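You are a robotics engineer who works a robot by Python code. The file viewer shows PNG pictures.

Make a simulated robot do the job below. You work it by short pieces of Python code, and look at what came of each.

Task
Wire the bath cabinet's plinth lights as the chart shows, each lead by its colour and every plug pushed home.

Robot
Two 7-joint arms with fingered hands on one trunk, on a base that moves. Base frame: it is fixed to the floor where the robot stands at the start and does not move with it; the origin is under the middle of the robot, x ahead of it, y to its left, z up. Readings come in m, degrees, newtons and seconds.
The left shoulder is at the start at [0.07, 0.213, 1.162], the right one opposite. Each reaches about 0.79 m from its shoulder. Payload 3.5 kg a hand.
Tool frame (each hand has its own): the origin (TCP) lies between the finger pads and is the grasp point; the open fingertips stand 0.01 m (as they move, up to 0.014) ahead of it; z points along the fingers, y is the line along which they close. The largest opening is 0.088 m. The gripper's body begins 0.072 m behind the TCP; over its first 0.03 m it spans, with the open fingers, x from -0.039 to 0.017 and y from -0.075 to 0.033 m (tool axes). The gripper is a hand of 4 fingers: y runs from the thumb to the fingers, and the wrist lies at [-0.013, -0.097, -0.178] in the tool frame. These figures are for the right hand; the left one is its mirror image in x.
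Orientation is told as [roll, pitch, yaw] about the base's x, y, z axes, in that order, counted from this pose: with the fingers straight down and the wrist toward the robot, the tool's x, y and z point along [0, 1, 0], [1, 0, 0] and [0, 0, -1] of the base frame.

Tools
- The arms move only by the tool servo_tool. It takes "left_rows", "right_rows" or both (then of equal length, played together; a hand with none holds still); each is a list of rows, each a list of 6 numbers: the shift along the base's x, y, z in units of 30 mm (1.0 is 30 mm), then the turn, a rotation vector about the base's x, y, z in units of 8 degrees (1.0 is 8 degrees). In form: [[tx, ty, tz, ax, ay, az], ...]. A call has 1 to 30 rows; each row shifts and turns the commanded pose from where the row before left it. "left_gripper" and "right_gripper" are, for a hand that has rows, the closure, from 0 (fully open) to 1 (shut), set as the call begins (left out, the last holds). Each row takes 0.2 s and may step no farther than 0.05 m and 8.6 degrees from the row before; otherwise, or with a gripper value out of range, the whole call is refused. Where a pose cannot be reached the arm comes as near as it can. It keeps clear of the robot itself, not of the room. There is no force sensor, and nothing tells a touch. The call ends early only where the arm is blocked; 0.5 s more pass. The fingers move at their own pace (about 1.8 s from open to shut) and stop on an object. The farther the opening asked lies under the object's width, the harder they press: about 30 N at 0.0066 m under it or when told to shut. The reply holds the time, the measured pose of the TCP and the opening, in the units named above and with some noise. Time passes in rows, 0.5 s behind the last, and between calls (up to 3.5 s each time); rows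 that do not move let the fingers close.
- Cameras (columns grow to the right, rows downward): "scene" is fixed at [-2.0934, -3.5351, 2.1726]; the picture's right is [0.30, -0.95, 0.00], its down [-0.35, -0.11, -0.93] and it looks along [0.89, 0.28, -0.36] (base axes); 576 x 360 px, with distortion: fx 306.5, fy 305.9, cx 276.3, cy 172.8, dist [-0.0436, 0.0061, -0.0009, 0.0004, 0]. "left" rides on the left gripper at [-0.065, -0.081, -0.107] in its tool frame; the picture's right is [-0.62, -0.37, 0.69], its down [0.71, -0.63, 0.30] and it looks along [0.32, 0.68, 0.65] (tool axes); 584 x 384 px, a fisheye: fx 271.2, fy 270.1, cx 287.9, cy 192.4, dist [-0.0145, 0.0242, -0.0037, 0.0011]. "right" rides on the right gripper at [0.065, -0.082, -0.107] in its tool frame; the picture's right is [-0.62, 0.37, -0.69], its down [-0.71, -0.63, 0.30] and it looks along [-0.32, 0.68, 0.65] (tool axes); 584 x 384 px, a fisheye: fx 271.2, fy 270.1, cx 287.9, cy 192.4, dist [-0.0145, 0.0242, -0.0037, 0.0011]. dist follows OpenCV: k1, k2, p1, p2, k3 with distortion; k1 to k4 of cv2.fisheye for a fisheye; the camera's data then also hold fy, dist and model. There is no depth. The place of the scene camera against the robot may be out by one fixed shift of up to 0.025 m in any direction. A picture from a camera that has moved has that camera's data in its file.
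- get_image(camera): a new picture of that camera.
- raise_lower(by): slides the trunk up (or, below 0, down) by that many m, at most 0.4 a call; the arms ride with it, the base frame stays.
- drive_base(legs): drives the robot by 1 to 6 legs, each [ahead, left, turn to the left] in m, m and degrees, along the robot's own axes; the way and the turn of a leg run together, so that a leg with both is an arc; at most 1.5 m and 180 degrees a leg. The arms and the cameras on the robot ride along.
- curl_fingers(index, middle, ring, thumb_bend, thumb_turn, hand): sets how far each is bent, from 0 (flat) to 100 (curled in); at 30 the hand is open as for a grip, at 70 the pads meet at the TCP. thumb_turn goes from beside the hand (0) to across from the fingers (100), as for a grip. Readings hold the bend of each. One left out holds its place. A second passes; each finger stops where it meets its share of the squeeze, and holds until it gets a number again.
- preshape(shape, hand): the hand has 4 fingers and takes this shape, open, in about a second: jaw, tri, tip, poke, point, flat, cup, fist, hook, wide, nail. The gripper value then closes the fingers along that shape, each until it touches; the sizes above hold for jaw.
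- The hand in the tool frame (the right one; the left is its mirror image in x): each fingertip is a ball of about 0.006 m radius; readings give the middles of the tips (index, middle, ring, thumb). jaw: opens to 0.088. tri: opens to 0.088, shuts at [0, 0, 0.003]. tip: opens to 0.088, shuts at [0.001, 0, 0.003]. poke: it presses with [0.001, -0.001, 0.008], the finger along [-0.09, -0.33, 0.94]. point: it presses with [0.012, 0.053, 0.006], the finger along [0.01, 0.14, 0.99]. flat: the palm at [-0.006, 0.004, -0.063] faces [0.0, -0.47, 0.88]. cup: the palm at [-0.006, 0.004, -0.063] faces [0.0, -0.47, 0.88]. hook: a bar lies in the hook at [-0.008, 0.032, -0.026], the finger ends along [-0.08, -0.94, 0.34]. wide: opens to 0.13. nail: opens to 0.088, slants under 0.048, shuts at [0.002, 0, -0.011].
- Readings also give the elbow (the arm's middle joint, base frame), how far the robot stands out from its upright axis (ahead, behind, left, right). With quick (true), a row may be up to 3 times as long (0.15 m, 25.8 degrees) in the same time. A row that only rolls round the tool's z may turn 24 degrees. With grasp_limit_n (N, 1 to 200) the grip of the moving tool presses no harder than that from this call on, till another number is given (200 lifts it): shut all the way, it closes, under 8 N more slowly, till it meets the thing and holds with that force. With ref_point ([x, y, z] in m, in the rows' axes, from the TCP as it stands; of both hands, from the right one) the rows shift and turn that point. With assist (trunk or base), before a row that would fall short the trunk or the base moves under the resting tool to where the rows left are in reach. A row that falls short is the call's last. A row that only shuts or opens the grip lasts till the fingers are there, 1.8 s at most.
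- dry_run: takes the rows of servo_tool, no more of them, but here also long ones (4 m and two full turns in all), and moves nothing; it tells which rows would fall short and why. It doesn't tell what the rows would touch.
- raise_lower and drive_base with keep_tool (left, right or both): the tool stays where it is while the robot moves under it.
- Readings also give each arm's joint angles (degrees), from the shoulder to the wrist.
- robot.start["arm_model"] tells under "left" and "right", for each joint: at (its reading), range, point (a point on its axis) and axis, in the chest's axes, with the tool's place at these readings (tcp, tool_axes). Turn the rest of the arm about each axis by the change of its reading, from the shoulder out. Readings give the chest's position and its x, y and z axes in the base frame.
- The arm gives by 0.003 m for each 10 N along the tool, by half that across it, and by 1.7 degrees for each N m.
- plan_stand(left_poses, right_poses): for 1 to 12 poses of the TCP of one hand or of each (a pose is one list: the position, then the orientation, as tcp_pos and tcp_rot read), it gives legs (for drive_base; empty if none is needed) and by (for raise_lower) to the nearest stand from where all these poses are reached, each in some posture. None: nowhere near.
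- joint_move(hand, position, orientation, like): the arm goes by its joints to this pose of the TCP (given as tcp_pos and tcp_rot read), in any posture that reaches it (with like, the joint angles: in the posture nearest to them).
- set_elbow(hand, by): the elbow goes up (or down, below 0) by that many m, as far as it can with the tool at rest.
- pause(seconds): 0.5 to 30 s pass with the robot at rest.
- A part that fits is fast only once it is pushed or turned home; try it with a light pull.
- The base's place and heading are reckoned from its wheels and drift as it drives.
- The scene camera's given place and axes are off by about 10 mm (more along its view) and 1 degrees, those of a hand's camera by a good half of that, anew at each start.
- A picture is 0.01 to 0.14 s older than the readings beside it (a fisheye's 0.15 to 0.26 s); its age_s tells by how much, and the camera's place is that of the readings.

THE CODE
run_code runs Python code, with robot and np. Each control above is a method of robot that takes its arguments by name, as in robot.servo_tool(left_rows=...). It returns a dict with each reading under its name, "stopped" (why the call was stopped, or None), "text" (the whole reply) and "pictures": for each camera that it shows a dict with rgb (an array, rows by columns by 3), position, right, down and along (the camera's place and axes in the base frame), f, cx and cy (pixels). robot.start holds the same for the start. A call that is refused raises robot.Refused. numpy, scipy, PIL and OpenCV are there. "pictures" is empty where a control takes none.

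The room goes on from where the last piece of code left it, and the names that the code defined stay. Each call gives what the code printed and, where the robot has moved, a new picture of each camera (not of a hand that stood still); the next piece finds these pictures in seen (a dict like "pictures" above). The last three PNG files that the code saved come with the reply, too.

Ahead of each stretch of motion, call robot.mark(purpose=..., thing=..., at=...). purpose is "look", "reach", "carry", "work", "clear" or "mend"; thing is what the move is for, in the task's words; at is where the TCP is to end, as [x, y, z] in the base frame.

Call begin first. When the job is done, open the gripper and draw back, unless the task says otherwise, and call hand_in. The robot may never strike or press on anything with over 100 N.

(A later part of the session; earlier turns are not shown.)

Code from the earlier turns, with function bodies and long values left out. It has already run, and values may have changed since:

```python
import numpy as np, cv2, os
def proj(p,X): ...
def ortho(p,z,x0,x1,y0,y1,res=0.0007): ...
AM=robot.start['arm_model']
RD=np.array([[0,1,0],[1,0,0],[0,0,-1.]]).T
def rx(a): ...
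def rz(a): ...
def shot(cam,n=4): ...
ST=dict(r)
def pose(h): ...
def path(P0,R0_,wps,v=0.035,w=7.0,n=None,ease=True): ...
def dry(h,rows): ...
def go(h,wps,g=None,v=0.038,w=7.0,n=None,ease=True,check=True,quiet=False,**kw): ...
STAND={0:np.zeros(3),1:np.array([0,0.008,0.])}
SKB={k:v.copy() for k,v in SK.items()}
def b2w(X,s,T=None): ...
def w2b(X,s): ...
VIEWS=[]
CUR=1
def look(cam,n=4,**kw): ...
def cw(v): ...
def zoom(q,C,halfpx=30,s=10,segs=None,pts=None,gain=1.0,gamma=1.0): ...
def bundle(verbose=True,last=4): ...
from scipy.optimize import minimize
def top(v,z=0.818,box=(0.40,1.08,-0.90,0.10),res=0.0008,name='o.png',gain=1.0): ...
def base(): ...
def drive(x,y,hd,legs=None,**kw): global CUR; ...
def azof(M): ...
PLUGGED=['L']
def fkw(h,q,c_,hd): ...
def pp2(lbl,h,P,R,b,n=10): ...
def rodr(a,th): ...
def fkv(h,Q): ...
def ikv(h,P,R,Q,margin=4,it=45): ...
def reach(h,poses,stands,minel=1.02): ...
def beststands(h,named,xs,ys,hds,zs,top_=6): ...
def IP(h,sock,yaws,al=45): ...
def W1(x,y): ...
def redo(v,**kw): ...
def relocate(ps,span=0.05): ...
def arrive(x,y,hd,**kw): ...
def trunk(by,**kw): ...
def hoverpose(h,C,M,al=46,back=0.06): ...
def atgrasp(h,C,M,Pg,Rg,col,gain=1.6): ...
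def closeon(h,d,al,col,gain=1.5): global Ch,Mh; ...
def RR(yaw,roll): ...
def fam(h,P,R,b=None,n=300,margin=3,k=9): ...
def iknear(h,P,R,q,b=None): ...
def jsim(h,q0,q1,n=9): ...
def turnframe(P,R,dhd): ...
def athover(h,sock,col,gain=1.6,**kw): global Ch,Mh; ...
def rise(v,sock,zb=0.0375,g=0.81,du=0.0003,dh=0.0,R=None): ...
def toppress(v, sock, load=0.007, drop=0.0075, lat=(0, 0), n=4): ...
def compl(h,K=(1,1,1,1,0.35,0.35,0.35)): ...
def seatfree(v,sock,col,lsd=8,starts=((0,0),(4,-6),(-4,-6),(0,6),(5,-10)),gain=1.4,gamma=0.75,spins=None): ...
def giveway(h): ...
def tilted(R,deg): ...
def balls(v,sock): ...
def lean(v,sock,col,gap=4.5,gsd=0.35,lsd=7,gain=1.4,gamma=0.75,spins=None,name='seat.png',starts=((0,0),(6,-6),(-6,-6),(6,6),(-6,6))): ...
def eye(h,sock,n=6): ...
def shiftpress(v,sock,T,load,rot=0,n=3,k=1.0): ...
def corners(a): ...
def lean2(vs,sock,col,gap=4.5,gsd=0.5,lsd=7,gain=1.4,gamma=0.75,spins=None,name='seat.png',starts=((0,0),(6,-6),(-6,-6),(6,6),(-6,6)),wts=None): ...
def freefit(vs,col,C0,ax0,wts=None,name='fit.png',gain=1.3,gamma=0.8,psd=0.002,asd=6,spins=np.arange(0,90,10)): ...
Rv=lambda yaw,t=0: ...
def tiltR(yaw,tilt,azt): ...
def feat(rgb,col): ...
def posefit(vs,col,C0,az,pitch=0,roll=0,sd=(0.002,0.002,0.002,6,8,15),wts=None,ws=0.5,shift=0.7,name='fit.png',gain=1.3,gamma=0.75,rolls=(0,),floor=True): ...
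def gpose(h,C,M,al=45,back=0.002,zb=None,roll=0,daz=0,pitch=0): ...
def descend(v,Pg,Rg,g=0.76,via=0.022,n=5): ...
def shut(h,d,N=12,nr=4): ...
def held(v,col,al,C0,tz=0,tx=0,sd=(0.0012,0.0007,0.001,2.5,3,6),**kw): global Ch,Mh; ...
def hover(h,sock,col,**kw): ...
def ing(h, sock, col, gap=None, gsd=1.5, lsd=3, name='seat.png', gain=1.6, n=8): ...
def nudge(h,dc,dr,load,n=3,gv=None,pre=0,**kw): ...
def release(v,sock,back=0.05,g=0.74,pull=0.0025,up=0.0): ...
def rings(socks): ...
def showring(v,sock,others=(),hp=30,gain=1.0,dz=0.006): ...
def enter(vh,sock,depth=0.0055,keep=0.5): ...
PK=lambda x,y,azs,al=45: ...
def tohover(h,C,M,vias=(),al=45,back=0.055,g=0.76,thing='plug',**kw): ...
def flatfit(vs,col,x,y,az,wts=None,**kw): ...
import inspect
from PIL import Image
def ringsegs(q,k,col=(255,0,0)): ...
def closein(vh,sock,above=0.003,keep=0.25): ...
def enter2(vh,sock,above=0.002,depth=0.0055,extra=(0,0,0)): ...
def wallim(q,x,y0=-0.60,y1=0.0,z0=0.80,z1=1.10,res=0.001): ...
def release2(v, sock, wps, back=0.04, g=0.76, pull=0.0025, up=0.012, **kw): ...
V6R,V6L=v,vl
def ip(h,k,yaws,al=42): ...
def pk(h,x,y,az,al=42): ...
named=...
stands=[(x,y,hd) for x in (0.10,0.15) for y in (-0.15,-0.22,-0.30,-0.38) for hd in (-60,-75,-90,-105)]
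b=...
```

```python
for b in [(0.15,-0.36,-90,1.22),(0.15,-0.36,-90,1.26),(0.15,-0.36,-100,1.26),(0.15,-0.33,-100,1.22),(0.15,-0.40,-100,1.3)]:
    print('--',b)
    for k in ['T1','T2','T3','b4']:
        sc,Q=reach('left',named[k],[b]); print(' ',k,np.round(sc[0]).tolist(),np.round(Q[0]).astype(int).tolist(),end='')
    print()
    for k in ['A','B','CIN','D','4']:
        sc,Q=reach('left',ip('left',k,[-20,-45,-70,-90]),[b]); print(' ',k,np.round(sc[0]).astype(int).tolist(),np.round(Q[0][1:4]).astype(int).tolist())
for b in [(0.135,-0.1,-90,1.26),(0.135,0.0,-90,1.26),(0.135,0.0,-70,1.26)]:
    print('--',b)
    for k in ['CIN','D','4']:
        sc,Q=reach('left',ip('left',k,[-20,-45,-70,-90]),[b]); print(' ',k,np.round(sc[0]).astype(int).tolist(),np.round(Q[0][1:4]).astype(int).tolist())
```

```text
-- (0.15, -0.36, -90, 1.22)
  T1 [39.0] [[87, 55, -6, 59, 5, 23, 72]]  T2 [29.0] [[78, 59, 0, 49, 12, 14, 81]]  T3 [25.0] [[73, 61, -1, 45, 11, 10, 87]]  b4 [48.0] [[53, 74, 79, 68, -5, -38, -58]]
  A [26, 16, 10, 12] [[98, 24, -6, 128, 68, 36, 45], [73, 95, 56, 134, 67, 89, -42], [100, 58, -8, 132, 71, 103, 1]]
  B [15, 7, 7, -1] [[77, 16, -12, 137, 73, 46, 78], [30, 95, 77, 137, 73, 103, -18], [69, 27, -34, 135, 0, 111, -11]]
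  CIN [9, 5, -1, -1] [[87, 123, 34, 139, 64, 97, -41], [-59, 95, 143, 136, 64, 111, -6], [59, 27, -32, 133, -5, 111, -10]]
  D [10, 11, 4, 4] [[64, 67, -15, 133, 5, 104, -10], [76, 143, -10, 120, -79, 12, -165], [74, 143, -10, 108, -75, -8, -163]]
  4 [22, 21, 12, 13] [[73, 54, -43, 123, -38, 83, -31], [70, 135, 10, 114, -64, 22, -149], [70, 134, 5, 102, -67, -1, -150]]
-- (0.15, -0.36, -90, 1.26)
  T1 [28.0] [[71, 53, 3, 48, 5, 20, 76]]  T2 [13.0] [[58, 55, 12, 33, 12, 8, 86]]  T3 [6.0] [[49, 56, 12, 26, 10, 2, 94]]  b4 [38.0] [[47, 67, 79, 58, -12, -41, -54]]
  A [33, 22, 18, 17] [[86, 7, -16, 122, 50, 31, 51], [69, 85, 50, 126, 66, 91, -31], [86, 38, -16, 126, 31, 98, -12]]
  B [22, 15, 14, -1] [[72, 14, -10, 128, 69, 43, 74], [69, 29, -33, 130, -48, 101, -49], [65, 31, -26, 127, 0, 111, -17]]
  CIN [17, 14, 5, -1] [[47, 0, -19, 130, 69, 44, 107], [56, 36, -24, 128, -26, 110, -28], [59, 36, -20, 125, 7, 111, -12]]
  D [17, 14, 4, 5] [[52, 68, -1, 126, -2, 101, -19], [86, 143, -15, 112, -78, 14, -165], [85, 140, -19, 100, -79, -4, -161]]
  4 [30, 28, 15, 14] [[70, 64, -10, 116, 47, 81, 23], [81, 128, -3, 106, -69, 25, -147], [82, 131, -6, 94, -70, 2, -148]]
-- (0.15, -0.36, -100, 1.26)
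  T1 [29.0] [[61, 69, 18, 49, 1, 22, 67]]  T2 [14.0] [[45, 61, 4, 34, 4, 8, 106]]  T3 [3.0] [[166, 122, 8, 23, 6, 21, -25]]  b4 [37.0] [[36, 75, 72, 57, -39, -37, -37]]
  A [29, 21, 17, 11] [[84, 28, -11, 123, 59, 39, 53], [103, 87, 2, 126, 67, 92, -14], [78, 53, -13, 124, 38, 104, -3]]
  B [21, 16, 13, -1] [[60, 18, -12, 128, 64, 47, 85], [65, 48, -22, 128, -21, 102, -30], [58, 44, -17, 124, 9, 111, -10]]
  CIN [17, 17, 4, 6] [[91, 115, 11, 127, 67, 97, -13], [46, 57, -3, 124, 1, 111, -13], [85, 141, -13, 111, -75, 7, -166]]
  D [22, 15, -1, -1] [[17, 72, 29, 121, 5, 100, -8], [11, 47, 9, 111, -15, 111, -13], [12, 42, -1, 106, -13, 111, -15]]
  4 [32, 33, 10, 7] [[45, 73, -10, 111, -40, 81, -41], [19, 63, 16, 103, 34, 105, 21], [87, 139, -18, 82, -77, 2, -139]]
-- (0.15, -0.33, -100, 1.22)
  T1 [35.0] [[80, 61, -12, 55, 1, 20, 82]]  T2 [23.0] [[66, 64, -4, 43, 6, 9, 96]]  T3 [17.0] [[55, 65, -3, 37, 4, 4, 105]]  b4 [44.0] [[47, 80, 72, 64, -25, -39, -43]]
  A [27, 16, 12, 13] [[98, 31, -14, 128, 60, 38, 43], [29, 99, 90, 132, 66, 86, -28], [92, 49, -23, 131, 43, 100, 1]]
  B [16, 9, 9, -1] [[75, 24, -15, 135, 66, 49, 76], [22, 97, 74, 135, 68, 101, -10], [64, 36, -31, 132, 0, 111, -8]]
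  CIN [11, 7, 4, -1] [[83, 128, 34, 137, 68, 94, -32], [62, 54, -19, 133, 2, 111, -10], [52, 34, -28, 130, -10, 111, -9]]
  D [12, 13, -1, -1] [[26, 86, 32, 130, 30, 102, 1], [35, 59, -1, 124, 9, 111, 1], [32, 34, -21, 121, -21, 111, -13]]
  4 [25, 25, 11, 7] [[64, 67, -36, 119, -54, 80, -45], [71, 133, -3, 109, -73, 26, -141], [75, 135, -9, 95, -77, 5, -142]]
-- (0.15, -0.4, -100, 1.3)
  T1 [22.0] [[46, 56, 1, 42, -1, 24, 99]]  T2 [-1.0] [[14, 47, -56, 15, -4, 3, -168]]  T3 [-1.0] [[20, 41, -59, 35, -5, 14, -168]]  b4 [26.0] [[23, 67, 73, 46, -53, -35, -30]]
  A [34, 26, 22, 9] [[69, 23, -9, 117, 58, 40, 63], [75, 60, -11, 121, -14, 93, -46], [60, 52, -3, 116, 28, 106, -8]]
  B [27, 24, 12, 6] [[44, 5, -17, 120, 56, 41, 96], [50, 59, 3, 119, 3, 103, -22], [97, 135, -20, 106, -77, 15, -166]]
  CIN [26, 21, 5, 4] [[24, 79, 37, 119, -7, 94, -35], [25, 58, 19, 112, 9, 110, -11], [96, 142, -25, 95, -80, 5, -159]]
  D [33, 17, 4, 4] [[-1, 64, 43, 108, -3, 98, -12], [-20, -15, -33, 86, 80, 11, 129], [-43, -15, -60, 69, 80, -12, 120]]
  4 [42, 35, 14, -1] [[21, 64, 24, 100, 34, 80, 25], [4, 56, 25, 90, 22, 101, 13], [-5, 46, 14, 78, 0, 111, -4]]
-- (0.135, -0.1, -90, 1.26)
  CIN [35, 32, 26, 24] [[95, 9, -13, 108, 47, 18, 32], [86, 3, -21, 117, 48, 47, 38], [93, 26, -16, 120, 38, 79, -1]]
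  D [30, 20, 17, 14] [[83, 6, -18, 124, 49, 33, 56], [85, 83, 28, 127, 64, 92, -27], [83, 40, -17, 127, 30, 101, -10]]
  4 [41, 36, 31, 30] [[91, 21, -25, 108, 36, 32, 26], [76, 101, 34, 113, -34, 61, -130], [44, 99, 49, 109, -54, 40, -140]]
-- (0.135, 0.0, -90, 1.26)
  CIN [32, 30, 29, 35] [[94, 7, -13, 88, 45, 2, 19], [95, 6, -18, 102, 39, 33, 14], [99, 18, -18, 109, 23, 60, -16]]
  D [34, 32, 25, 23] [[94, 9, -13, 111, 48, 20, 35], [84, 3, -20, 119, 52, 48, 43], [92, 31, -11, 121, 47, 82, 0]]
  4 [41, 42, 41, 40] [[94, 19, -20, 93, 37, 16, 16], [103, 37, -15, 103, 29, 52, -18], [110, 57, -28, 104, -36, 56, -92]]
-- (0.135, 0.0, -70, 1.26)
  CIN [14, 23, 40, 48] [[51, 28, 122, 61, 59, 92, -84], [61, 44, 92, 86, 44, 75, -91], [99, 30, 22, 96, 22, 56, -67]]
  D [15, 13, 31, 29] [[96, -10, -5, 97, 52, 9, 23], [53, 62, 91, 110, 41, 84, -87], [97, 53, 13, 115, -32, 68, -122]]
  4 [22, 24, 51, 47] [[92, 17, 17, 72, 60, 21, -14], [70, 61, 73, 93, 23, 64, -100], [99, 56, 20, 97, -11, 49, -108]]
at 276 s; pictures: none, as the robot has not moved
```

```python
for b in [(0.14,-0.27,-100),(0.14,-0.30,-100),(0.14,-0.30,-90)]:
    print('--',b)
    for k in ['T1','T2','T3','b4']:
        sc,Q=reach('left',named[k],[b+(1.09,)]); print(' ',k,np.round(sc[0]).tolist(),np.round(Q[0]).astype(int).tolist(),end='')
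    print()
    for z in (1.25,1.32):
      for k in ['A','B']:
        sc,Q=reach('left',ip('left',k,[-20,-35,-50,-70]),[b+(z,)]); print(' ',z,k,np.round(sc[0]).astype(int).tolist(),np.round(Q[0][0:4]).astype(int).tolist())
print(robot.start['text'][:1500])
```

```text
-- (0.14, -0.27, -100)
  T1 [42.0] [[124, 63, -28, 62, 10, 10, 62]]  T2 [32.0] [[116, 66, -28, 52, 16, 2, 74]]  T3 [30.0] [[115, 68, -33, 50, 14, 0, 79]]  b4 [49.0] [[108, 87, 44, 69, 15, -43, -56]]
  1.25 A [40, 34, 28, 23] [[98, 25, -17, 101, 44, -4, 35], [96, 21, -19, 110, 42, 13, 36], [92, 18, -21, 116, 43, 31, 37], [82, 17, -22, 121, 52, 55, 45]]
  1.25 B [29, 23, 19, 16] [[99, 39, -11, 114, 55, 15, 40], [93, 33, -12, 121, 55, 30, 44], [82, 27, -13, 125, 61, 46, 55], [91, 52, -34, 128, -40, 89, -62]]
  1.32 A [42, 42, 38, 37] [[83, 24, -12, 87, 42, -7, 37], [82, 21, -14, 96, 42, 10, 38], [79, 20, -13, 102, 46, 27, 38], [78, 71, 27, 107, 46, 76, -29]]
  1.32 B [42, 36, 32, 28] [[80, 26, -14, 102, 39, 7, 48], [76, 23, -12, 108, 45, 23, 50], [65, 10, -20, 112, 45, 34, 62], [78, 69, 2, 115, 6, 87, -45]]
-- (0.14, -0.3, -100)
  T1 [46.0] [[59, 97, 89, 66, 27, 26, 12]]  T2 [39.0] [[123, 65, -40, 59, 11, 6, 77]]  T3 [37.0] [[120, 67, -45, 57, 8, 3, 84]]  b4 [54.0] [[70, 93, 84, 76, 19, -41, -60]]
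  1.25 A [38, 30, 25, 21] [[98, 26, -18, 106, 43, 1, 38], [95, 22, -19, 114, 43, 18, 39], [94, 32, -11, 119, 59, 40, 36], [73, 14, -23, 123, 61, 57, 62]]
  1.25 B [26, 20, 17, 15] [[97, 39, -13, 118, 53, 19, 44], [88, 32, -14, 124, 54, 34, 51], [139, 85, -58, 127, -62, 92, -113], [77, 43, -34, 129, -44, 93, -51]]
  1.32 A [43, 42, 38, 34] [[83, 25, -13, 93, 41, -2, 41], [80, 19, -16, 101, 40, 13, 44], [75, 16, -17, 106, 43, 29, 47], [48, 81, 40, 109, -50, 79, -114]]
  1.32 B [39, 34, 31, 25] [[77, 25, -15, 105, 37, 11, 52], [73, 26, -9, 110, 49, 28, 53], [60, 11, -18, 113, 49, 37, 69], [72, 64, -3, 116, -7, 90, -46]]
-- (0.14, -0.3, -90)
  T1 [45.0] [[119, 54, -16, 65, 14, 13, 59]]  T2 [36.0] [[115, 60, -12, 56, 23, 7, 65]]  T3 [35.0] [[115, 62, -18, 55, 22, 5, 68]]  b4 [52.0] [[110, 72, 31, 72, -4, -41, -43]]
  1.25 A [35, 34, 27, 22] [[98, 16, -11, 101, 49, -4, 34], [97, 13, -12, 110, 49, 13, 35], [93, 6, -18, 117, 45, 29, 39], [84, 6, -20, 122, 57, 53, 47]]
  1.25 B [28, 21, 17, 15] [[96, 18, -15, 116, 46, 10, 46], [90, 12, -16, 123, 48, 26, 50], [81, 10, -16, 127, 58, 42, 60], [100, 83, 12, 129, 67, 93, -23]]
  1.32 A [37, 35, 34, 35] [[84, 15, -9, 87, 47, -7, 36], [83, 12, -10, 96, 47, 10, 37], [81, 11, -11, 103, 50, 27, 38], [51, 75, 48, 108, -48, 80, -126]]
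  1.32 B [40, 35, 24, 26] [[82, 17, -11, 103, 44, 7, 48], [77, 12, -12, 109, 47, 22, 51], [67, 1, -20, 113, 49, 33, 62], [81, 60, 0, 117, -4, 89, -56]]
time: 0.0
left_tcp_pos: [0.5621, 0.0202, 1.1361]
left_tcp_rot: [0.1, 0.0, 0.0]
left_width: 0.0876
left_shape: jaw
left_bend: [30.0, 30.0, 30.0, 30.0, 97.0]
left_fingertips: [[-0.0048, 0.0493, 0.0024], [0.0093, 0.0499, 0.004], [0.0236, 0.0499, -0.0001], [-0.0001, -0.0506, 0.0011]]
left_joint angles: [144.6, 1.5, 50.2, 85.1, 52.0, -20.6, -5.7]
left_elbow: [0.2568, 0.1959, 1.3913]
right_tcp_pos: [0.3835, -0.4125, 1.0741]
right_tcp_rot: [0.0, 0.0, -0.1]
right_width: 0.0873
right_shape: jaw
right_bend: [30.0, 30.0, 30.0, 30.0, 97.0]
right_fingertips: [[0.0047, 0.0485, 0.0023], [-0.0095, 0.0497, 0.0033], [-0.0222, 0.0501, -0.0003], [0.0001, -0.0503, 0.001]]
right_joint angles: [149.9, -3.4, -72.7, 125.1, -64.2, -9.9, -30.4]
right_elbow: [0.2218, -0.2244, 1.4141]
trunk travel left (down, up): [-0.725, 0.115]
robot x, y, heading: [0.001, 0.0035, 0.0]
stands out: [0.626, 0.265, 0.278, 0.474]
chest position: [0.0038, -0.0011, 1.1629]
chest axes: [[1.0, 0.0, -0.0028], [0.0, 1.0, 0.001], [0.0028, -0.001, 1.0]]
at 276 s; pictures: none, as the robot has not moved
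```

```python
robot.mark(purpose='reach',thing='black lead free plug',at=[0.964,-0.68,0.82])
r=drive(0.14,-0.31,0)
print(pose('left')[0],ST['left_joint angles'])
r=drive(0.14,-0.27,-100,keep_tool='left')
print(pose('left'),ST['left_joint angles'],ST['left_elbow'])
```

```text
stopped None
left_tcp_pos [0.5995, -0.4634, 1.1254]
left_tcp_rot [-0.2, 0.3, -70.6]
right_tcp_pos [0.51, -0.8334, 1.1498]
right_tcp_rot [-39.5, 0.2, -57.5]
robot x, y, heading [0.1369, -0.3129, 2.2]
chest position [0.1423, -0.3155, 1.0961]
[ 0.5995 -0.4634  1.1254] [138.6, -4.3, 69.7, 69.9, 34.4, -43.3, -54.8]
stopped None
left_tcp_pos [0.6081, -0.4444, 1.1259]
left_tcp_rot [-0.4, 0.1, -68.3]
right_tcp_pos [-0.0106, -0.9135, 1.1501]
right_tcp_rot [-39.8, 0.0, -106.3]
robot x, y, heading [0.133, -0.2905, -46.5]
chest position [0.1328, -0.2933, 1.0971]
(array([ 0.6081, -0.4444,  1.1259]), array([[ 0.9291,  0.3697, -0.0071],
       [ 0.3697, -0.9291, -0.001 ],
       [-0.007 , -0.0017, -1.    ]])) [166.4, 52.8, 50.2, 113.2, 64.2, -27.1, -48.4] [0.5363, -0.0916, 1.283]
at 286 s; pictures: scene, right, left
```

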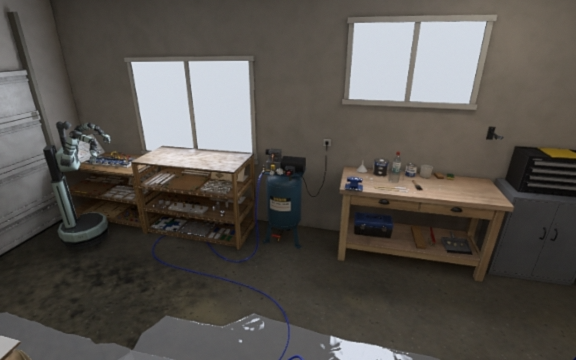

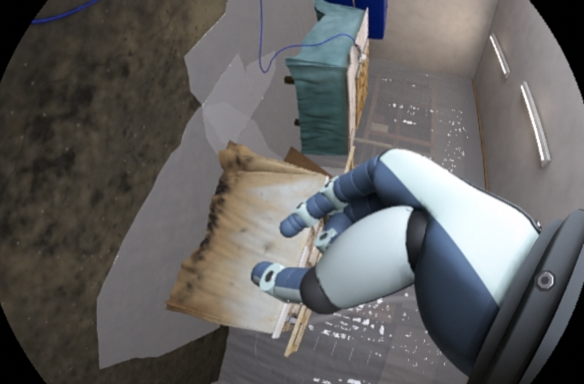

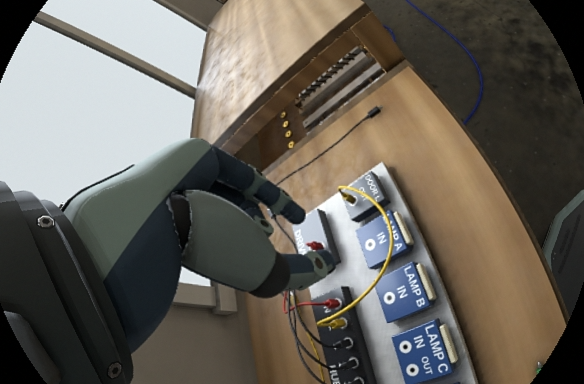

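```python
print(r['text'][:300])
relocate([(shot('left'),'left')],span=0.025); vl=look('left',8,skip=PLUGGED); bundle(last=1); V7a=vl
def carve(vs,col,box,res=0.003,thr=0.25,need=2):
    g=np.stack(np.meshgrid(*[np.arange(box[2*i],box[2*i+1],res) for i in range(3)],indexing='ij'),-1).reshape(-1,3)
    ok=np.ones(len(g),bool); cnt=np.zeros(len(g))
    for w in vs:
        q=cw(w); f=feat(q['rgb'],col); F=cv2.dilate((f>thr*np.percentile(f,99.7)).astype(np.uint8),np.ones((2,2)))
        uv=np.round(proj(q,g)).astype(int); ins=(uv[:,0]>=0)&(uv[:,0]<584)&(uv[:,1]>=0)&(uv[:,1]<384)&(np.hypot(uv[:,0]-288,uv[:,1]-192)<292)
        hit=F[np.clip(uv[:,1],0,383),np.clip(uv[:,0],0,583)]>0; ok&=hit|~ins; cnt+=hit&ins
    return g[ok&(cnt>=need)]
P=carve([V6R,vl],'yellow',(0.52,0.79,-0.70,-0.41,0.89,1.04),thr=0.4)
for y in np.arange(-0.43,-0.70,-0.02):
    s=P[np.abs(P[:,1]-y)<0.01]
    if len(s): print(round(y,2),np.round(np.median(s,0),3),np.round(s.min(0),3),np.round(s.max(0),3))
top(vl,box=(0.42,1.0,-0.90,-0.25),res=0.0007,gain=1.1)
Rh=rz(20)@rx(-15)@RD
print(dry('left',path(*pose('left'),[(np.array([0.80,-0.56,1.11]),Rh)],v=0.04,w=8)))
```

```text
time: 286.2
left_tcp_pos: [0.6081, -0.4444, 1.1259]
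left_tcp_rot: [-0.4, 0.1, -68.3]
left_width: 0.0242
left_shape: tip
left_bend: [59.0, 93.0, 95.0, 59.0, 100.0]
left_fingertips: [[0.0002, 0.0182, 0.0029], [0.0074, -0.0023, -0.0403], [0.0218, -0.0061, -0.0473], [0.0, -0.0177, 0.0025]]
left_joint an
relocated: score 0.34 [ 3.2 -9.9  1.1]
left 1 ['COUT']
('left', [-4.2, 4.0, 0.9], [-0.22, -0.24, 0.18]) ('right', [1.2, -0.1, 3.5], [0.67, -0.56, -0.22]) sd [[0.2, 0.3, 0.3], [0.2, 0.2, 0.2]]
stand 8 [  2.43 -10.59   0.02] z 0.8582
  left 8 1 rms 0.0 max 0.0 [-0.  0.  0.] [0. 0. 0.]
-0.43 [ 0.691 -0.43   1.04 ] [ 0.691 -0.43   1.037] [ 0.694 -0.427  1.04 ]
-0.49 [ 0.616 -0.499  0.956] [ 0.616 -0.499  0.95 ] [ 0.619 -0.496  0.959]
-0.51 [ 0.619 -0.514  0.95 ] [ 0.613 -0.52   0.914] [ 0.631 -0.502  0.968]
-0.53 [ 0.628 -0.529  0.956] [ 0.619 -0.538  0.893] [ 0.649 -0.523  0.977]
-0.55 [ 0.643 -0.547  0.962] [ 0.628 -0.559  0.89 ] [ 0.661 -0.541  0.974]
-0.57 [ 0.661 -0.568  0.959] [ 0.649 -0.58   0.911] [ 0.685 -0.562  0.968]
-0.59 [ 0.688 -0.592  0.911] [ 0.682 -0.598  0.896] [ 0.691 -0.583  0.923]
-0.61 [ 0.688 -0.604  0.902] [ 0.682 -0.616  0.89 ] [ 0.694 -0.601  0.914]
-0.63 [ 0.736 -0.64   1.004] [ 0.736 -0.64   1.004] [ 0.736 -0.64   1.004]
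-0.65 [ 0.751 -0.655  0.989] [ 0.739 -0.658  0.986] [ 0.754 -0.643  1.001]
-0.67 [ 0.757 -0.667  0.983] [ 0.754 -0.673  0.977] [ 0.763 -0.661  0.989]
-0.69 [ 0.73  -0.697  0.974] [ 0.73  -0.7    0.974] [ 0.733 -0.694  0.977]
every row is in reach
at 286 s; pictures: scene, o.png
```

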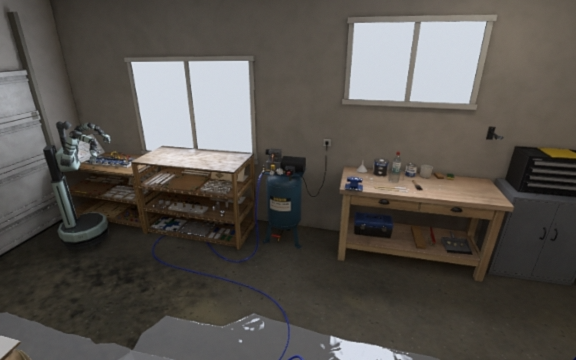

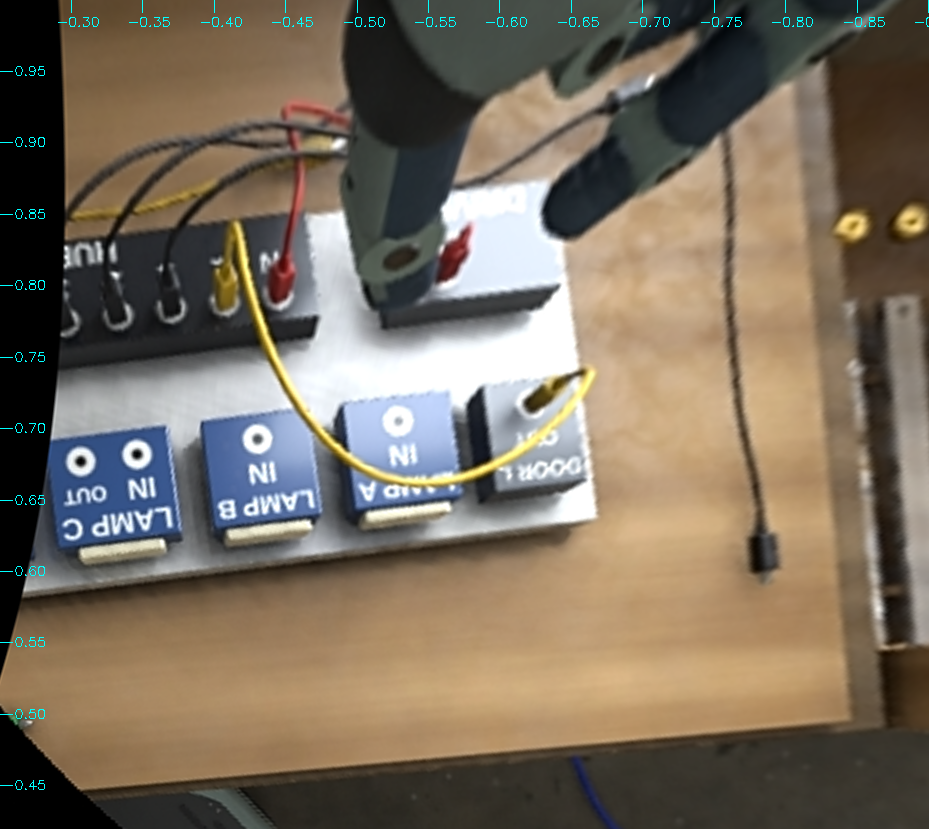

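```python
VIEWS.pop()
STAND[CUR]=np.array([0.0,0.015,np.radians(1.0)])
p=shot('left',8); relocate([(p,'left')],span=0.05); vl=look('left',8,skip=PLUGGED); bundle(last=1); V7a=vl
q=cw(vl); Image.fromarray(zoom(q,b2w(SKB['B'],CUR),110,4,segs=rings(['A','B','CIN','COUT','DOORL','L','IN','1','2']))).save('t.png')
print(STAND[6],STAND[CUR])
```

```text
relocated: score 1.25 [-1.  27.   2.3]
left 4 ['COUT', 'CIN', 'B', 'A']
('left', [-4.2, 4.0, 0.8], [-0.23, -0.24, 0.18]) ('right', [1.2, -0.1, 3.5], [0.67, -0.56, -0.22]) sd [[0.2, 0.3, 0.3], [0.2, 0.2, 0.2]]
stand 8 [-1.09 26.41  2.32] z 0.8582
  left 8 4 rms 0.03 max 0.06 [ 0.  -0.   0.2] [-0.01 -0.01 -0.  ]
[-0.0018 -0.0129 -0.0381] [-0.0011  0.0264  0.0406]
at 286 s; pictures: t.png
```

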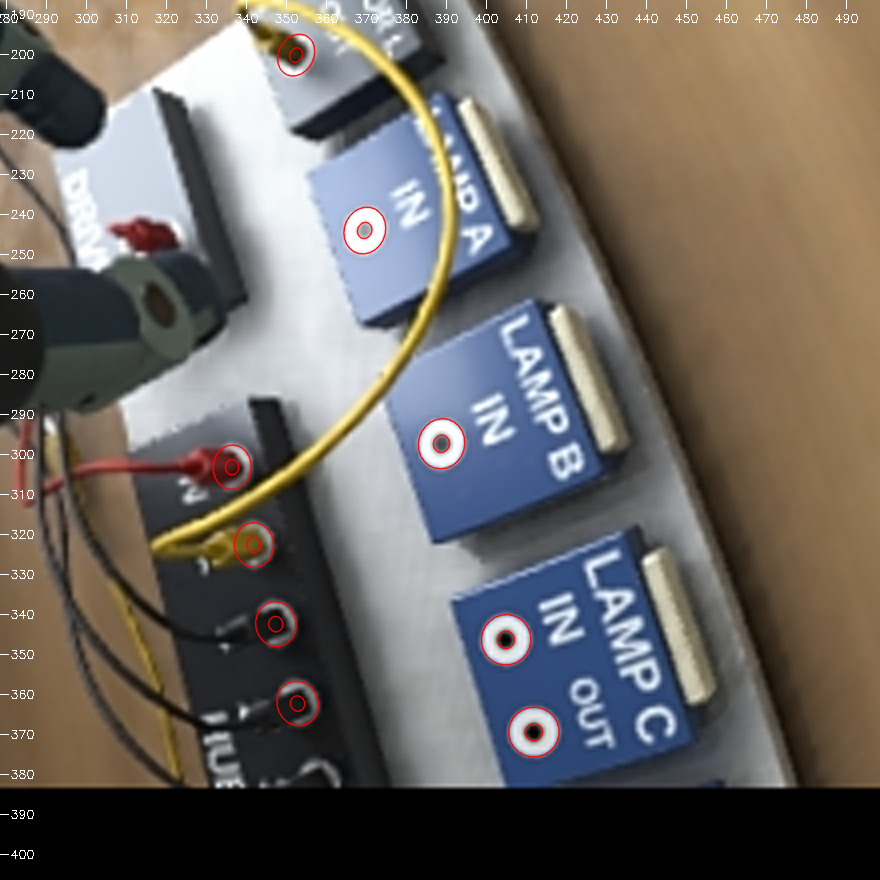

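```python
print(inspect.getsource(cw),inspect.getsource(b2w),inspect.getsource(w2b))
P=carve([V6R,vl],'yellow',(0.54,0.80,-0.66,-0.37,0.895,1.02),thr=0.4)
for y in np.arange(-0.39,-0.66,-0.02):
    s=P[np.abs(P[:,1]-y)<0.01]
    if len(s): print(round(y,2),np.round(np.median(s,0),3),np.round(s.min(0),3),np.round(s.max(0),3))
TB={k:(w2b(np.array([x,y,0.818]),6),az-np.degrees(STAND[6][2])) for k,(x,y,az) in dict(T1=(0.905,-0.748,-72),T2=(0.964,-0.68,-57),T3=(0.989,-0.634,-52),b4=(0.575,-0.81,183)).items()}
def TW(k): return b2w(TB[k][0],CUR),TB[k][1]+np.degrees(STAND[CUR][2])
for k in TB: print(k,TW(k))
print('base in the board frame',w2b(np.r_[base()[:2],0],CUR),'want',w2b(np.array([0.14,-0.27,0]),6),b2w(w2b(np.array([0.14,-0.27,0]),6),CUR))
```

```text
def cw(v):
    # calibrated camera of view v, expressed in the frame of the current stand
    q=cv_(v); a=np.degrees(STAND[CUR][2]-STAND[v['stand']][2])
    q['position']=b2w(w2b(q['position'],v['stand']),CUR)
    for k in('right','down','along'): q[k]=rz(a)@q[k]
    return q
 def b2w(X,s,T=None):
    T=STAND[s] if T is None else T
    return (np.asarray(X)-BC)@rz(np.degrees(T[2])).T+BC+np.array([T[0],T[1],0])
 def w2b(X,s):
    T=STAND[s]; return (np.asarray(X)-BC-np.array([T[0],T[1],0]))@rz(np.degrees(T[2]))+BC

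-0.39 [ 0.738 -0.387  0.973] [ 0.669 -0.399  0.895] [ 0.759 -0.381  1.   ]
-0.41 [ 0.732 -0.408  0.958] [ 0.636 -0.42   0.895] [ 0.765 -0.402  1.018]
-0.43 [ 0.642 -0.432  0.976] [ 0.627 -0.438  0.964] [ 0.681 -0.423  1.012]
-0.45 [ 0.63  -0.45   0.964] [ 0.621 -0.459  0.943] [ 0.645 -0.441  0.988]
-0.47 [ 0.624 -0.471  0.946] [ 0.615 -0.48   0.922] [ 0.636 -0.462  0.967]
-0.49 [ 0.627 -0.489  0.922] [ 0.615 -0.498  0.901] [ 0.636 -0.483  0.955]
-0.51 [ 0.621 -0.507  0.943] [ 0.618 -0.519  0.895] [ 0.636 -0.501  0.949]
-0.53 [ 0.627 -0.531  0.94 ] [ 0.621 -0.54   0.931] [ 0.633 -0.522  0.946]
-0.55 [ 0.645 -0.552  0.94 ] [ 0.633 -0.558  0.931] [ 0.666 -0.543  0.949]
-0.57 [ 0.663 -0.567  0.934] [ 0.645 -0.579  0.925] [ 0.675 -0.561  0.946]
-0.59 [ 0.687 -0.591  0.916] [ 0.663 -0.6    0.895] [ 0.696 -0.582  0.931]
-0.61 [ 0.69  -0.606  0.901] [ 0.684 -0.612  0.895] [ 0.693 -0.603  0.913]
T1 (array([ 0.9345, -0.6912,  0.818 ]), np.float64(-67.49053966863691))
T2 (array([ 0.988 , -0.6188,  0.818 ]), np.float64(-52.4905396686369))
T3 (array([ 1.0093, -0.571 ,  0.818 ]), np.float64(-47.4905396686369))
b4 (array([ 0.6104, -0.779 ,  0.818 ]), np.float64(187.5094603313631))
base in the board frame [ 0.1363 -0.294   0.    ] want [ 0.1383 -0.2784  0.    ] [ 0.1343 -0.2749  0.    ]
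at 286 s; pictures: none, as the robot has not moved
```

```python
robot.mark(purpose='reach',thing='black lead free plug',at=[0.988,-0.619,0.82])
Rh=rz(22)@rx(-18)@RD
r=go('left',[(np.array([0.83,-0.53,1.08]),Rh)],g=0.76,v=0.04,w=8)
r=drive(0.137,-0.275,-94,keep_tool='left')
print(pose('left'),ST['left_joint angles'],ST['left_elbow'])
```

```text
left 13 rows; stopped None pos [ 0.8256 -0.5324  1.0809] err mm [-4.4 -2.4  0.9] rot err [0.3 0.  0. ] w 0.0207 q [132.2, 16.7, 37.2, 55.6, 72.1, -14.1, 14.1] chest z 1.0968
stopped None
left_tcp_pos [0.8325, -0.5182, 1.0803]
left_tcp_rot [-18.0, 0.0, 23.3]
right_tcp_pos [-0.258, -0.7873, 1.1498]
right_tcp_rot [-39.8, 0.0, -130.9]
robot x, y, heading [0.1284, -0.2838, -71.5]
chest position [0.1341, -0.2844, 1.0967]
(array([ 0.8325, -0.5182,  1.0803]), array([[-0.3762,  0.9184,  0.1222],
       [ 0.8735,  0.3955, -0.2838],
       [-0.309 ,  0.    , -0.9511]])) [163.3, 51.5, 19.4, 81.1, 84.6, 3.2, 15.7] [0.5966, -0.2861, 1.274]
at 294 s; pictures: scene, right, left
```

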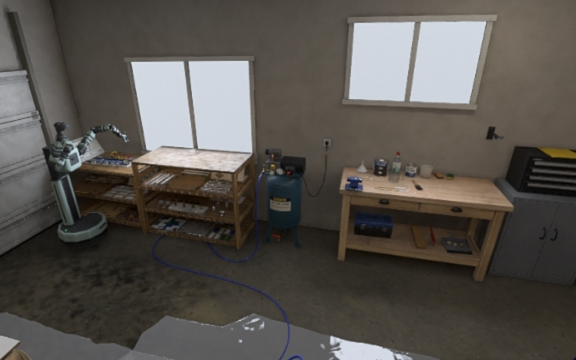

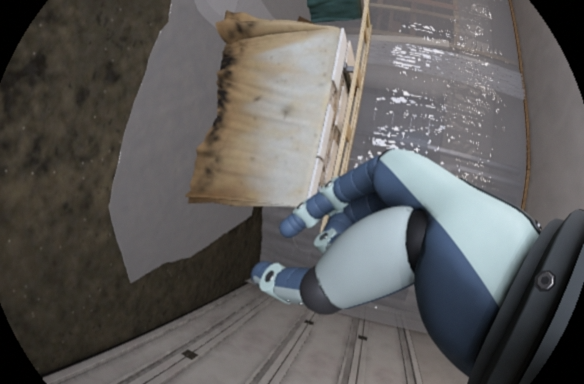

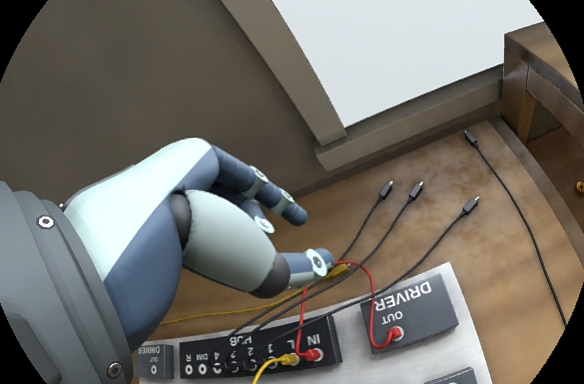

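```python
p=shot('left',8); relocate([(p,'left')],span=0.03); vl=look('left',8,skip=PLUGGED); bundle(last=1); V9a=vl
top(vl,box=(0.50,1.12,-0.88,-0.25),res=0.0006,gain=1.1)
for k in TB: print(k,TW(k))
```

```text
relocated: score 1.15 [ 1.9 35.4  2.8]
left 3 ['DIMMER', 'R', 'DIM']
('left', [-4.1, 4.0, 0.8], [-0.23, -0.24, 0.18]) ('right', [1.2, -0.1, 3.5], [0.67, -0.56, -0.22]) sd [[0.2, 0.3, 0.3], [0.2, 0.2, 0.2]]
stand 9 [ 1.72 35.26  2.83] z 0.8582
  left 9 3 rms 0.01 max 0.03 [-0.  -0.   0.1] [ 0.02  0.   -0.  ]
T1 (array([ 0.9405, -0.6803,  0.818 ]), np.float64(-66.9879279827136))
T2 (array([ 0.9933, -0.6074,  0.818 ]), np.float64(-51.9879279827136))
T3 (array([ 1.0142, -0.5594,  0.818 ]), np.float64(-46.9879279827136))
b4 (array([ 0.6172, -0.7709,  0.818 ]), np.float64(188.01207201728639))
at 294 s; pictures: o.png
```

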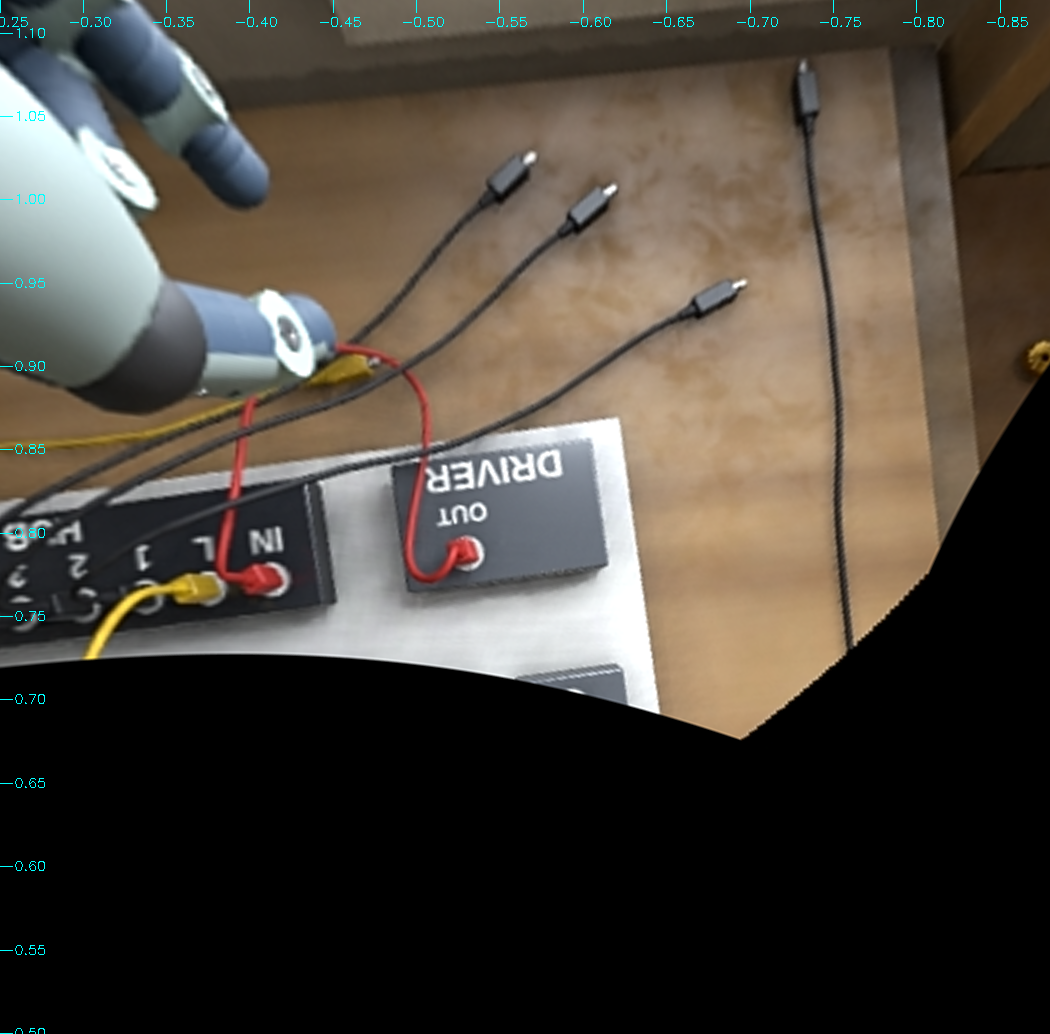

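```python
TF={}
for k,(x,y,az) in dict(T1=(0.940,-0.678,-66),T2=(0.996,-0.604,-47),T3=(1.014,-0.555,-45)).items():
    TF[k]=flatfit([vl],'black',x,y,az,sd=(0.003,0.003,0.001,5,4,10),name='fit_%s.png'%k)
    TB[k]=(w2b(TF[k][0],CUR),azof(TF[k][1])-np.degrees(STAND[CUR][2]))
named={k:pk('left',*TW(k)[0][:2],TW(k)[1]) for k in TB}
for b in [tuple(base()),(0.145,-0.28,-85),(0.145,-0.26,-95),(0.145,-0.22,-100)]:
    print('--',b)
    for k in ['T1','T2','T3','b4']:
        sc,Q=reach('left',named[k],[b+(1.09,)]); print(' ',k,np.round(sc[0]).tolist(),np.round(Q[0]).astype(int).tolist(),end='')
    print()
    for z in (1.27,):
      for k in ['A','B']:
        sc,Q=reach('left',ip('left',k,[-20,-35,-50,-70]),[b+(z,)]); print(' ',z,k,np.round(sc[0]).astype(int).tolist(),np.round(Q[0][0:4]).astype(int).tolist())
```

```text
black centre [ 0.9421 -0.6767  0.8189] az -63.3 pitch 3.1 roll 11.5 shifts [] costs [(-119.6, 11)]
black centre [ 0.9952 -0.6018  0.819 ] az -50.2 pitch 2.1 roll 19.6 shifts [] costs [(-132.6, 20)]
black centre [ 1.0126 -0.5549  0.8182] az -44.2 pitch 1.5 roll 2.6 shifts [] costs [(-107.6, 3)]
-- (np.float64(0.1284), np.float64(-0.2838), np.float64(-71.5))
  T1 [21.0] [[97, 34, 2, 41, 22, -1, 65]]  T2 [8.0] [[89, 38, 3, 28, 27, -10, 69]]  T3 [9.0] [[89, 41, 4, 29, 30, -10, 70]]  b4 [34.0] [[89, 49, 57, 54, 5, -45, -44]]
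  1.27 A [23, 21, 23, 33] [[93, 0, -7, 85, 52, -9, 25], [94, -2, -8, 96, 49, 8, 26], [28, 65, 105, 106, -29, 92, -142], [94, 51, 28, 111, 50, 72, -41]]
  1.27 B [27, 23, 23, 23] [[94, 4, -7, 104, 51, 5, 37], [92, 0, -10, 112, 52, 21, 39], [26, 79, 99, 120, -5, 92, -109], [94, 53, 15, 121, 54, 84, -26]]
-- (0.145, -0.28, -85)
  T1 [42.0] [[114, 52, -10, 62, 20, 11, 63]]  T2 [33.0] [[111, 58, -7, 53, 27, 6, 66]]  T3 [33.0] [[112, 59, -13, 53, 27, 4, 71]]  b4 [52.0] [[102, 72, 43, 72, 3, -37, -45]]
  1.27 A [35, 33, 30, 26] [[94, 13, -10, 98, 49, -3, 34], [93, 10, -11, 106, 48, 14, 35], [89, 7, -15, 113, 49, 31, 37], [85, 76, 13, 118, -58, 79, -135]]
  1.27 B [31, 24, 20, 19] [[92, 14, -13, 113, 47, 11, 47], [86, 9, -15, 120, 49, 26, 51], [75, 1, -20, 124, 54, 40, 63], [85, 73, 21, 125, 64, 93, -19]]
-- (0.145, -0.26, -95)
  T1 [42.0] [[122, 61, -24, 62, 17, 10, 65]]  T2 [33.0] [[116, 65, -26, 53, 19, 2, 75]]  T3 [32.0] [[116, 66, -31, 52, 19, 0, 80]]  b4 [52.0] [[107, 87, 45, 72, 14, -38, -53]]
  1.27 A [40, 36, 30, 26] [[94, 23, -15, 100, 44, -1, 36], [91, 18, -18, 108, 42, 16, 38], [87, 15, -20, 114, 44, 33, 40], [102, 68, 5, 118, 54, 78, -21]]
  1.27 B [30, 25, 21, 20] [[90, 24, -17, 114, 42, 13, 48], [86, 30, -9, 119, 57, 32, 48], [71, 9, -21, 123, 52, 43, 67], [90, 76, 5, 124, 57, 93, -13]]
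-- (0.145, -0.22, -100)
  T1 [33.0] [[116, 64, -22, 53, 16, 4, 67]]  T2 [23.0] [[106, 68, -22, 43, 18, -5, 78]]  T3 [23.0] [[106, 70, -27, 43, 18, -7, 84]]  b4 [45.0] [[123, 84, 20, 65, 1, -42, -43]]
  1.27 A [41, 40, 33, 29] [[93, 27, -16, 95, 43, -5, 33], [92, 23, -19, 104, 41, 12, 34], [88, 19, -21, 111, 40, 30, 36], [106, 68, -1, 115, 50, 72, -21]]
  1.27 B [33, 28, 24, 22] [[91, 28, -18, 111, 41, 9, 44], [89, 34, -10, 116, 54, 29, 43], [80, 28, -12, 120, 59, 45, 51], [94, 78, 4, 122, 60, 88, -9]]
at 294 s; pictures: fit_T1.png, fit_T2.png, fit_T3.png
```

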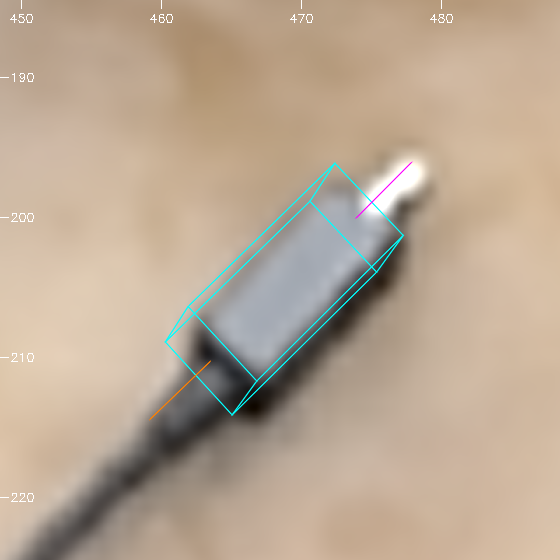

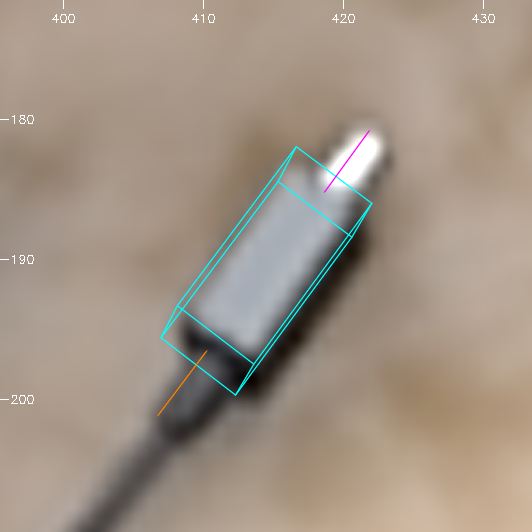

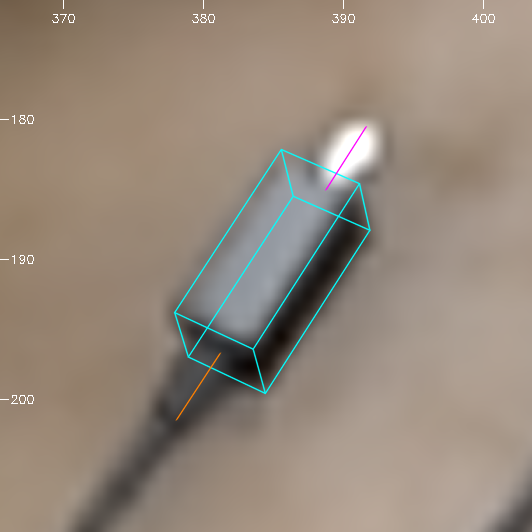

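```python
robot.mark(purpose='reach',thing='black lead free plug',at=[0.995,-0.602,0.82])
C,M=TF['T2']; Pg,Rg=gpose('left',C,M,43,0.0025,zb=0.8185)
r=go('left',[(Pg-Rg[:,2]*0.09+[0,0,0.05],Rg)],v=0.036,w=7)
r=drive(0.143,-0.272,-90,keep_tool='left')
print(pose('left')[0],ST['left_joint angles'],ST['left_elbow'])
```

```text
left 7 rows; stopped None pos [ 0.9527 -0.5502  0.9354] err mm [-0.5  0.3 -0.8] rot err [-0.1  0.2 -0.1] w 0.0207 q [135.2, 58.8, 14.5, 71.4, 49.2, 21.5, 42.6] chest z 1.0951
stopped None
left_tcp_pos [0.9572, -0.5349, 0.9364]
left_tcp_rot [-42.8, 0.1, 40.9]
right_tcp_pos [-0.3762, -0.6361, 1.1516]
right_tcp_rot [-39.7, -0.1, -148.1]
robot x, y, heading [0.1433, -0.2698, -88.7]
chest position [0.1471, -0.274, 1.0955]
[ 0.9572 -0.5349  0.9364] [171.0, 55.1, -48.2, 84.6, 32.9, 15.2, 57.1] [0.6144, -0.37, 1.2395]
at 300 s; pictures: scene, right, left
```

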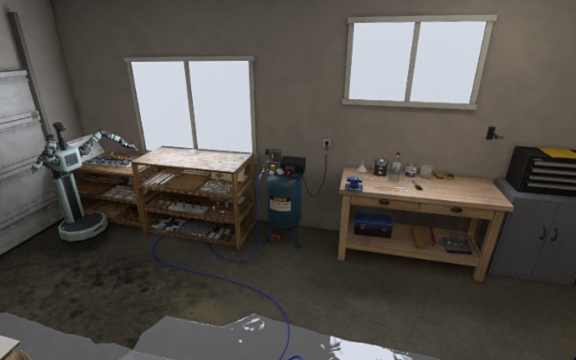

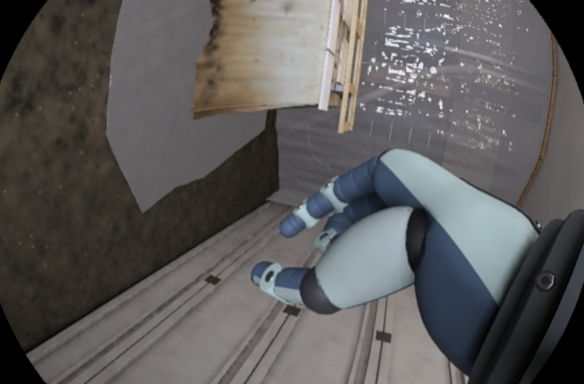

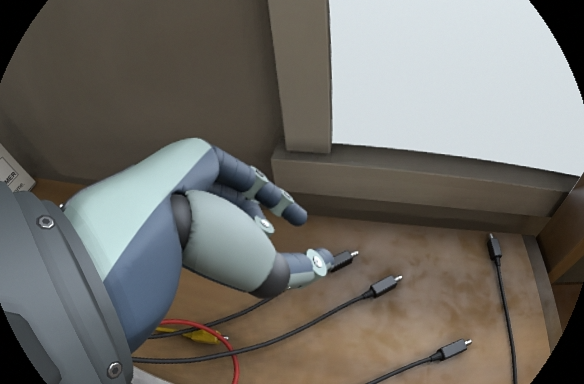

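```python
vl=look('left',8,skip=PLUGGED+list(SKB)); V10a=vl
top(vl,box=(0.74,1.12,-0.82,-0.40),res=0.0005,gain=1.1)
for k in TB: print(k,TW(k))
```

```text
left 0 []
T1 (array([ 0.9421, -0.6767,  0.8189]), np.float64(-63.34995858563288))
T2 (array([ 0.9952, -0.6018,  0.819 ]), np.float64(-50.21440984883593))
T3 (array([ 1.0126, -0.5549,  0.8182]), np.float64(-44.16037407874054))
b4 (array([ 0.6172, -0.7709,  0.818 ]), np.float64(188.01207201728639))
at 300 s; pictures: o.png
```

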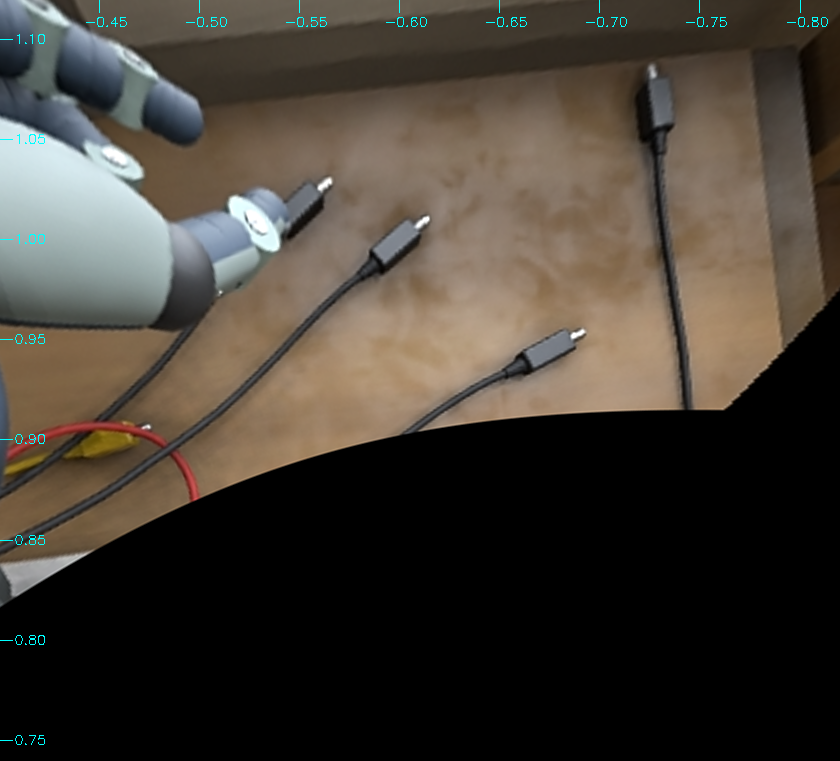

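```python
def lockon(va,vb,box,z=0.818,res=0.0005):
    # correct STAND[CUR] so that the table's top view in vb (current stand) matches the one in va
    from scipy.ndimage import gaussian_filter
    def f(v):
        im=ortho(cw(v),z,*box,res).astype(np.float32).mean(-1); return (gaussian_filter(im,1)-gaussian_filter(im,12)).astype(np.float32)
    B=f(vb); T0=STAND[CUR].copy()
    def cost(a):
        STAND[CUR]=T0+a*[0.001,0.001,0.005]; A=f(va); return -np.corrcoef(A.ravel(),B.ravel())[0,1]+0.004*a[2]**2
    a=min((np.array([i,j,0.]) for i in range(-9,10,3) for j in range(-9,10,3)),key=cost)
    s=minimize(cost,a,method='Nelder-Mead',options=dict(initial_simplex=np.vstack([a,a+1.5*np.eye(3)]),xatol=0.05,fatol=1e-4)); cost(s.x)
    print('locked',np.round(s.x,1),'corr %.2f'%-s.fun,np.round(STAND[CUR]*[1000,1000,57.3],1))
lockon(V9a,vl,(0.925,1.08,-0.76,-0.57))
C,M=posefit([vl,V9a],'black',[0.9955,-0.598,0.819],-49,sd=(0.002,0.002,0.001,4,4,12),wts=[1,0.6],gain=1.1,gamma=0.9,shift=1.0,ws=0.08)
```

```text
locked [ 2.8  5.9 -0. ] corr 0.90 [ 4.6 41.2  2.8]
black centre [ 0.9975 -0.5968  0.8195] az -50.0 pitch 4.7 roll 16.6 shifts [-0.6  0. ] costs [(-200.5, 17)]
at 300 s; pictures: fit.png
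```

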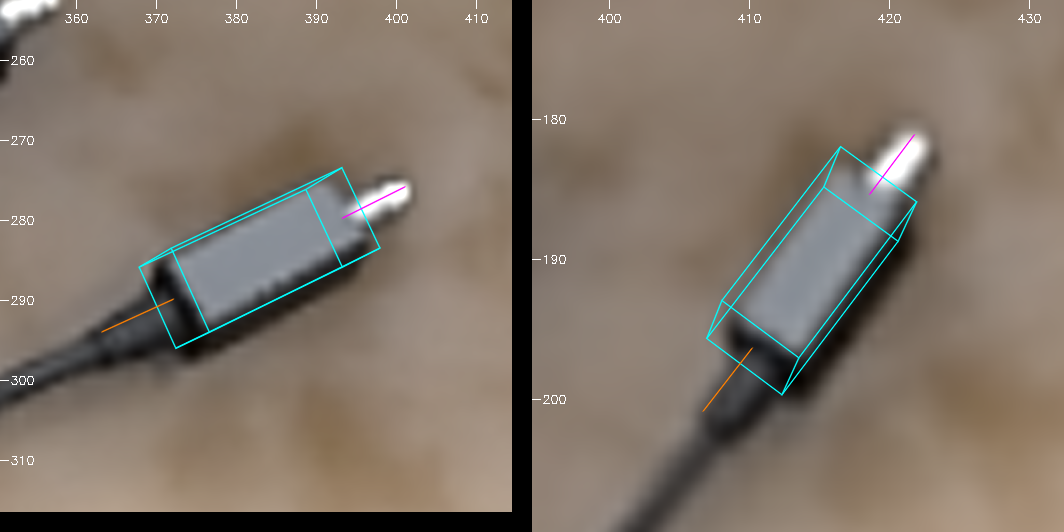

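```python
C,M=flatfit([vl,V9a],'black',0.9955,-0.598,-49,gain=1.1,gamma=0.9,sd=(0.0015,0.0015,0.0004,4,1,1))
r=tohover('left',C,M,[],al=43,back=0.05,thing='black lead free plug',v=0.03)
```

```text
black centre [ 0.9967 -0.5972  0.8181] az -48.3 pitch 0.3 roll 0.2 shifts [-0.5  0. ] costs [(-176.9, 0)]
left 5 rows; stopped None pos [ 0.9726 -0.5657  0.8594] err mm [ 1.   2.3 -2.2] rot err [ 0.1 -0.2 -0.3] w 0.0207 q [145.1, 63.3, -29.8, 72.0, 31.0, 16.4, 61.6] chest z 1.0945
elbow [0.6334, -0.4199, 1.1784]
at 302 s; pictures: scene, left, fit.png
```

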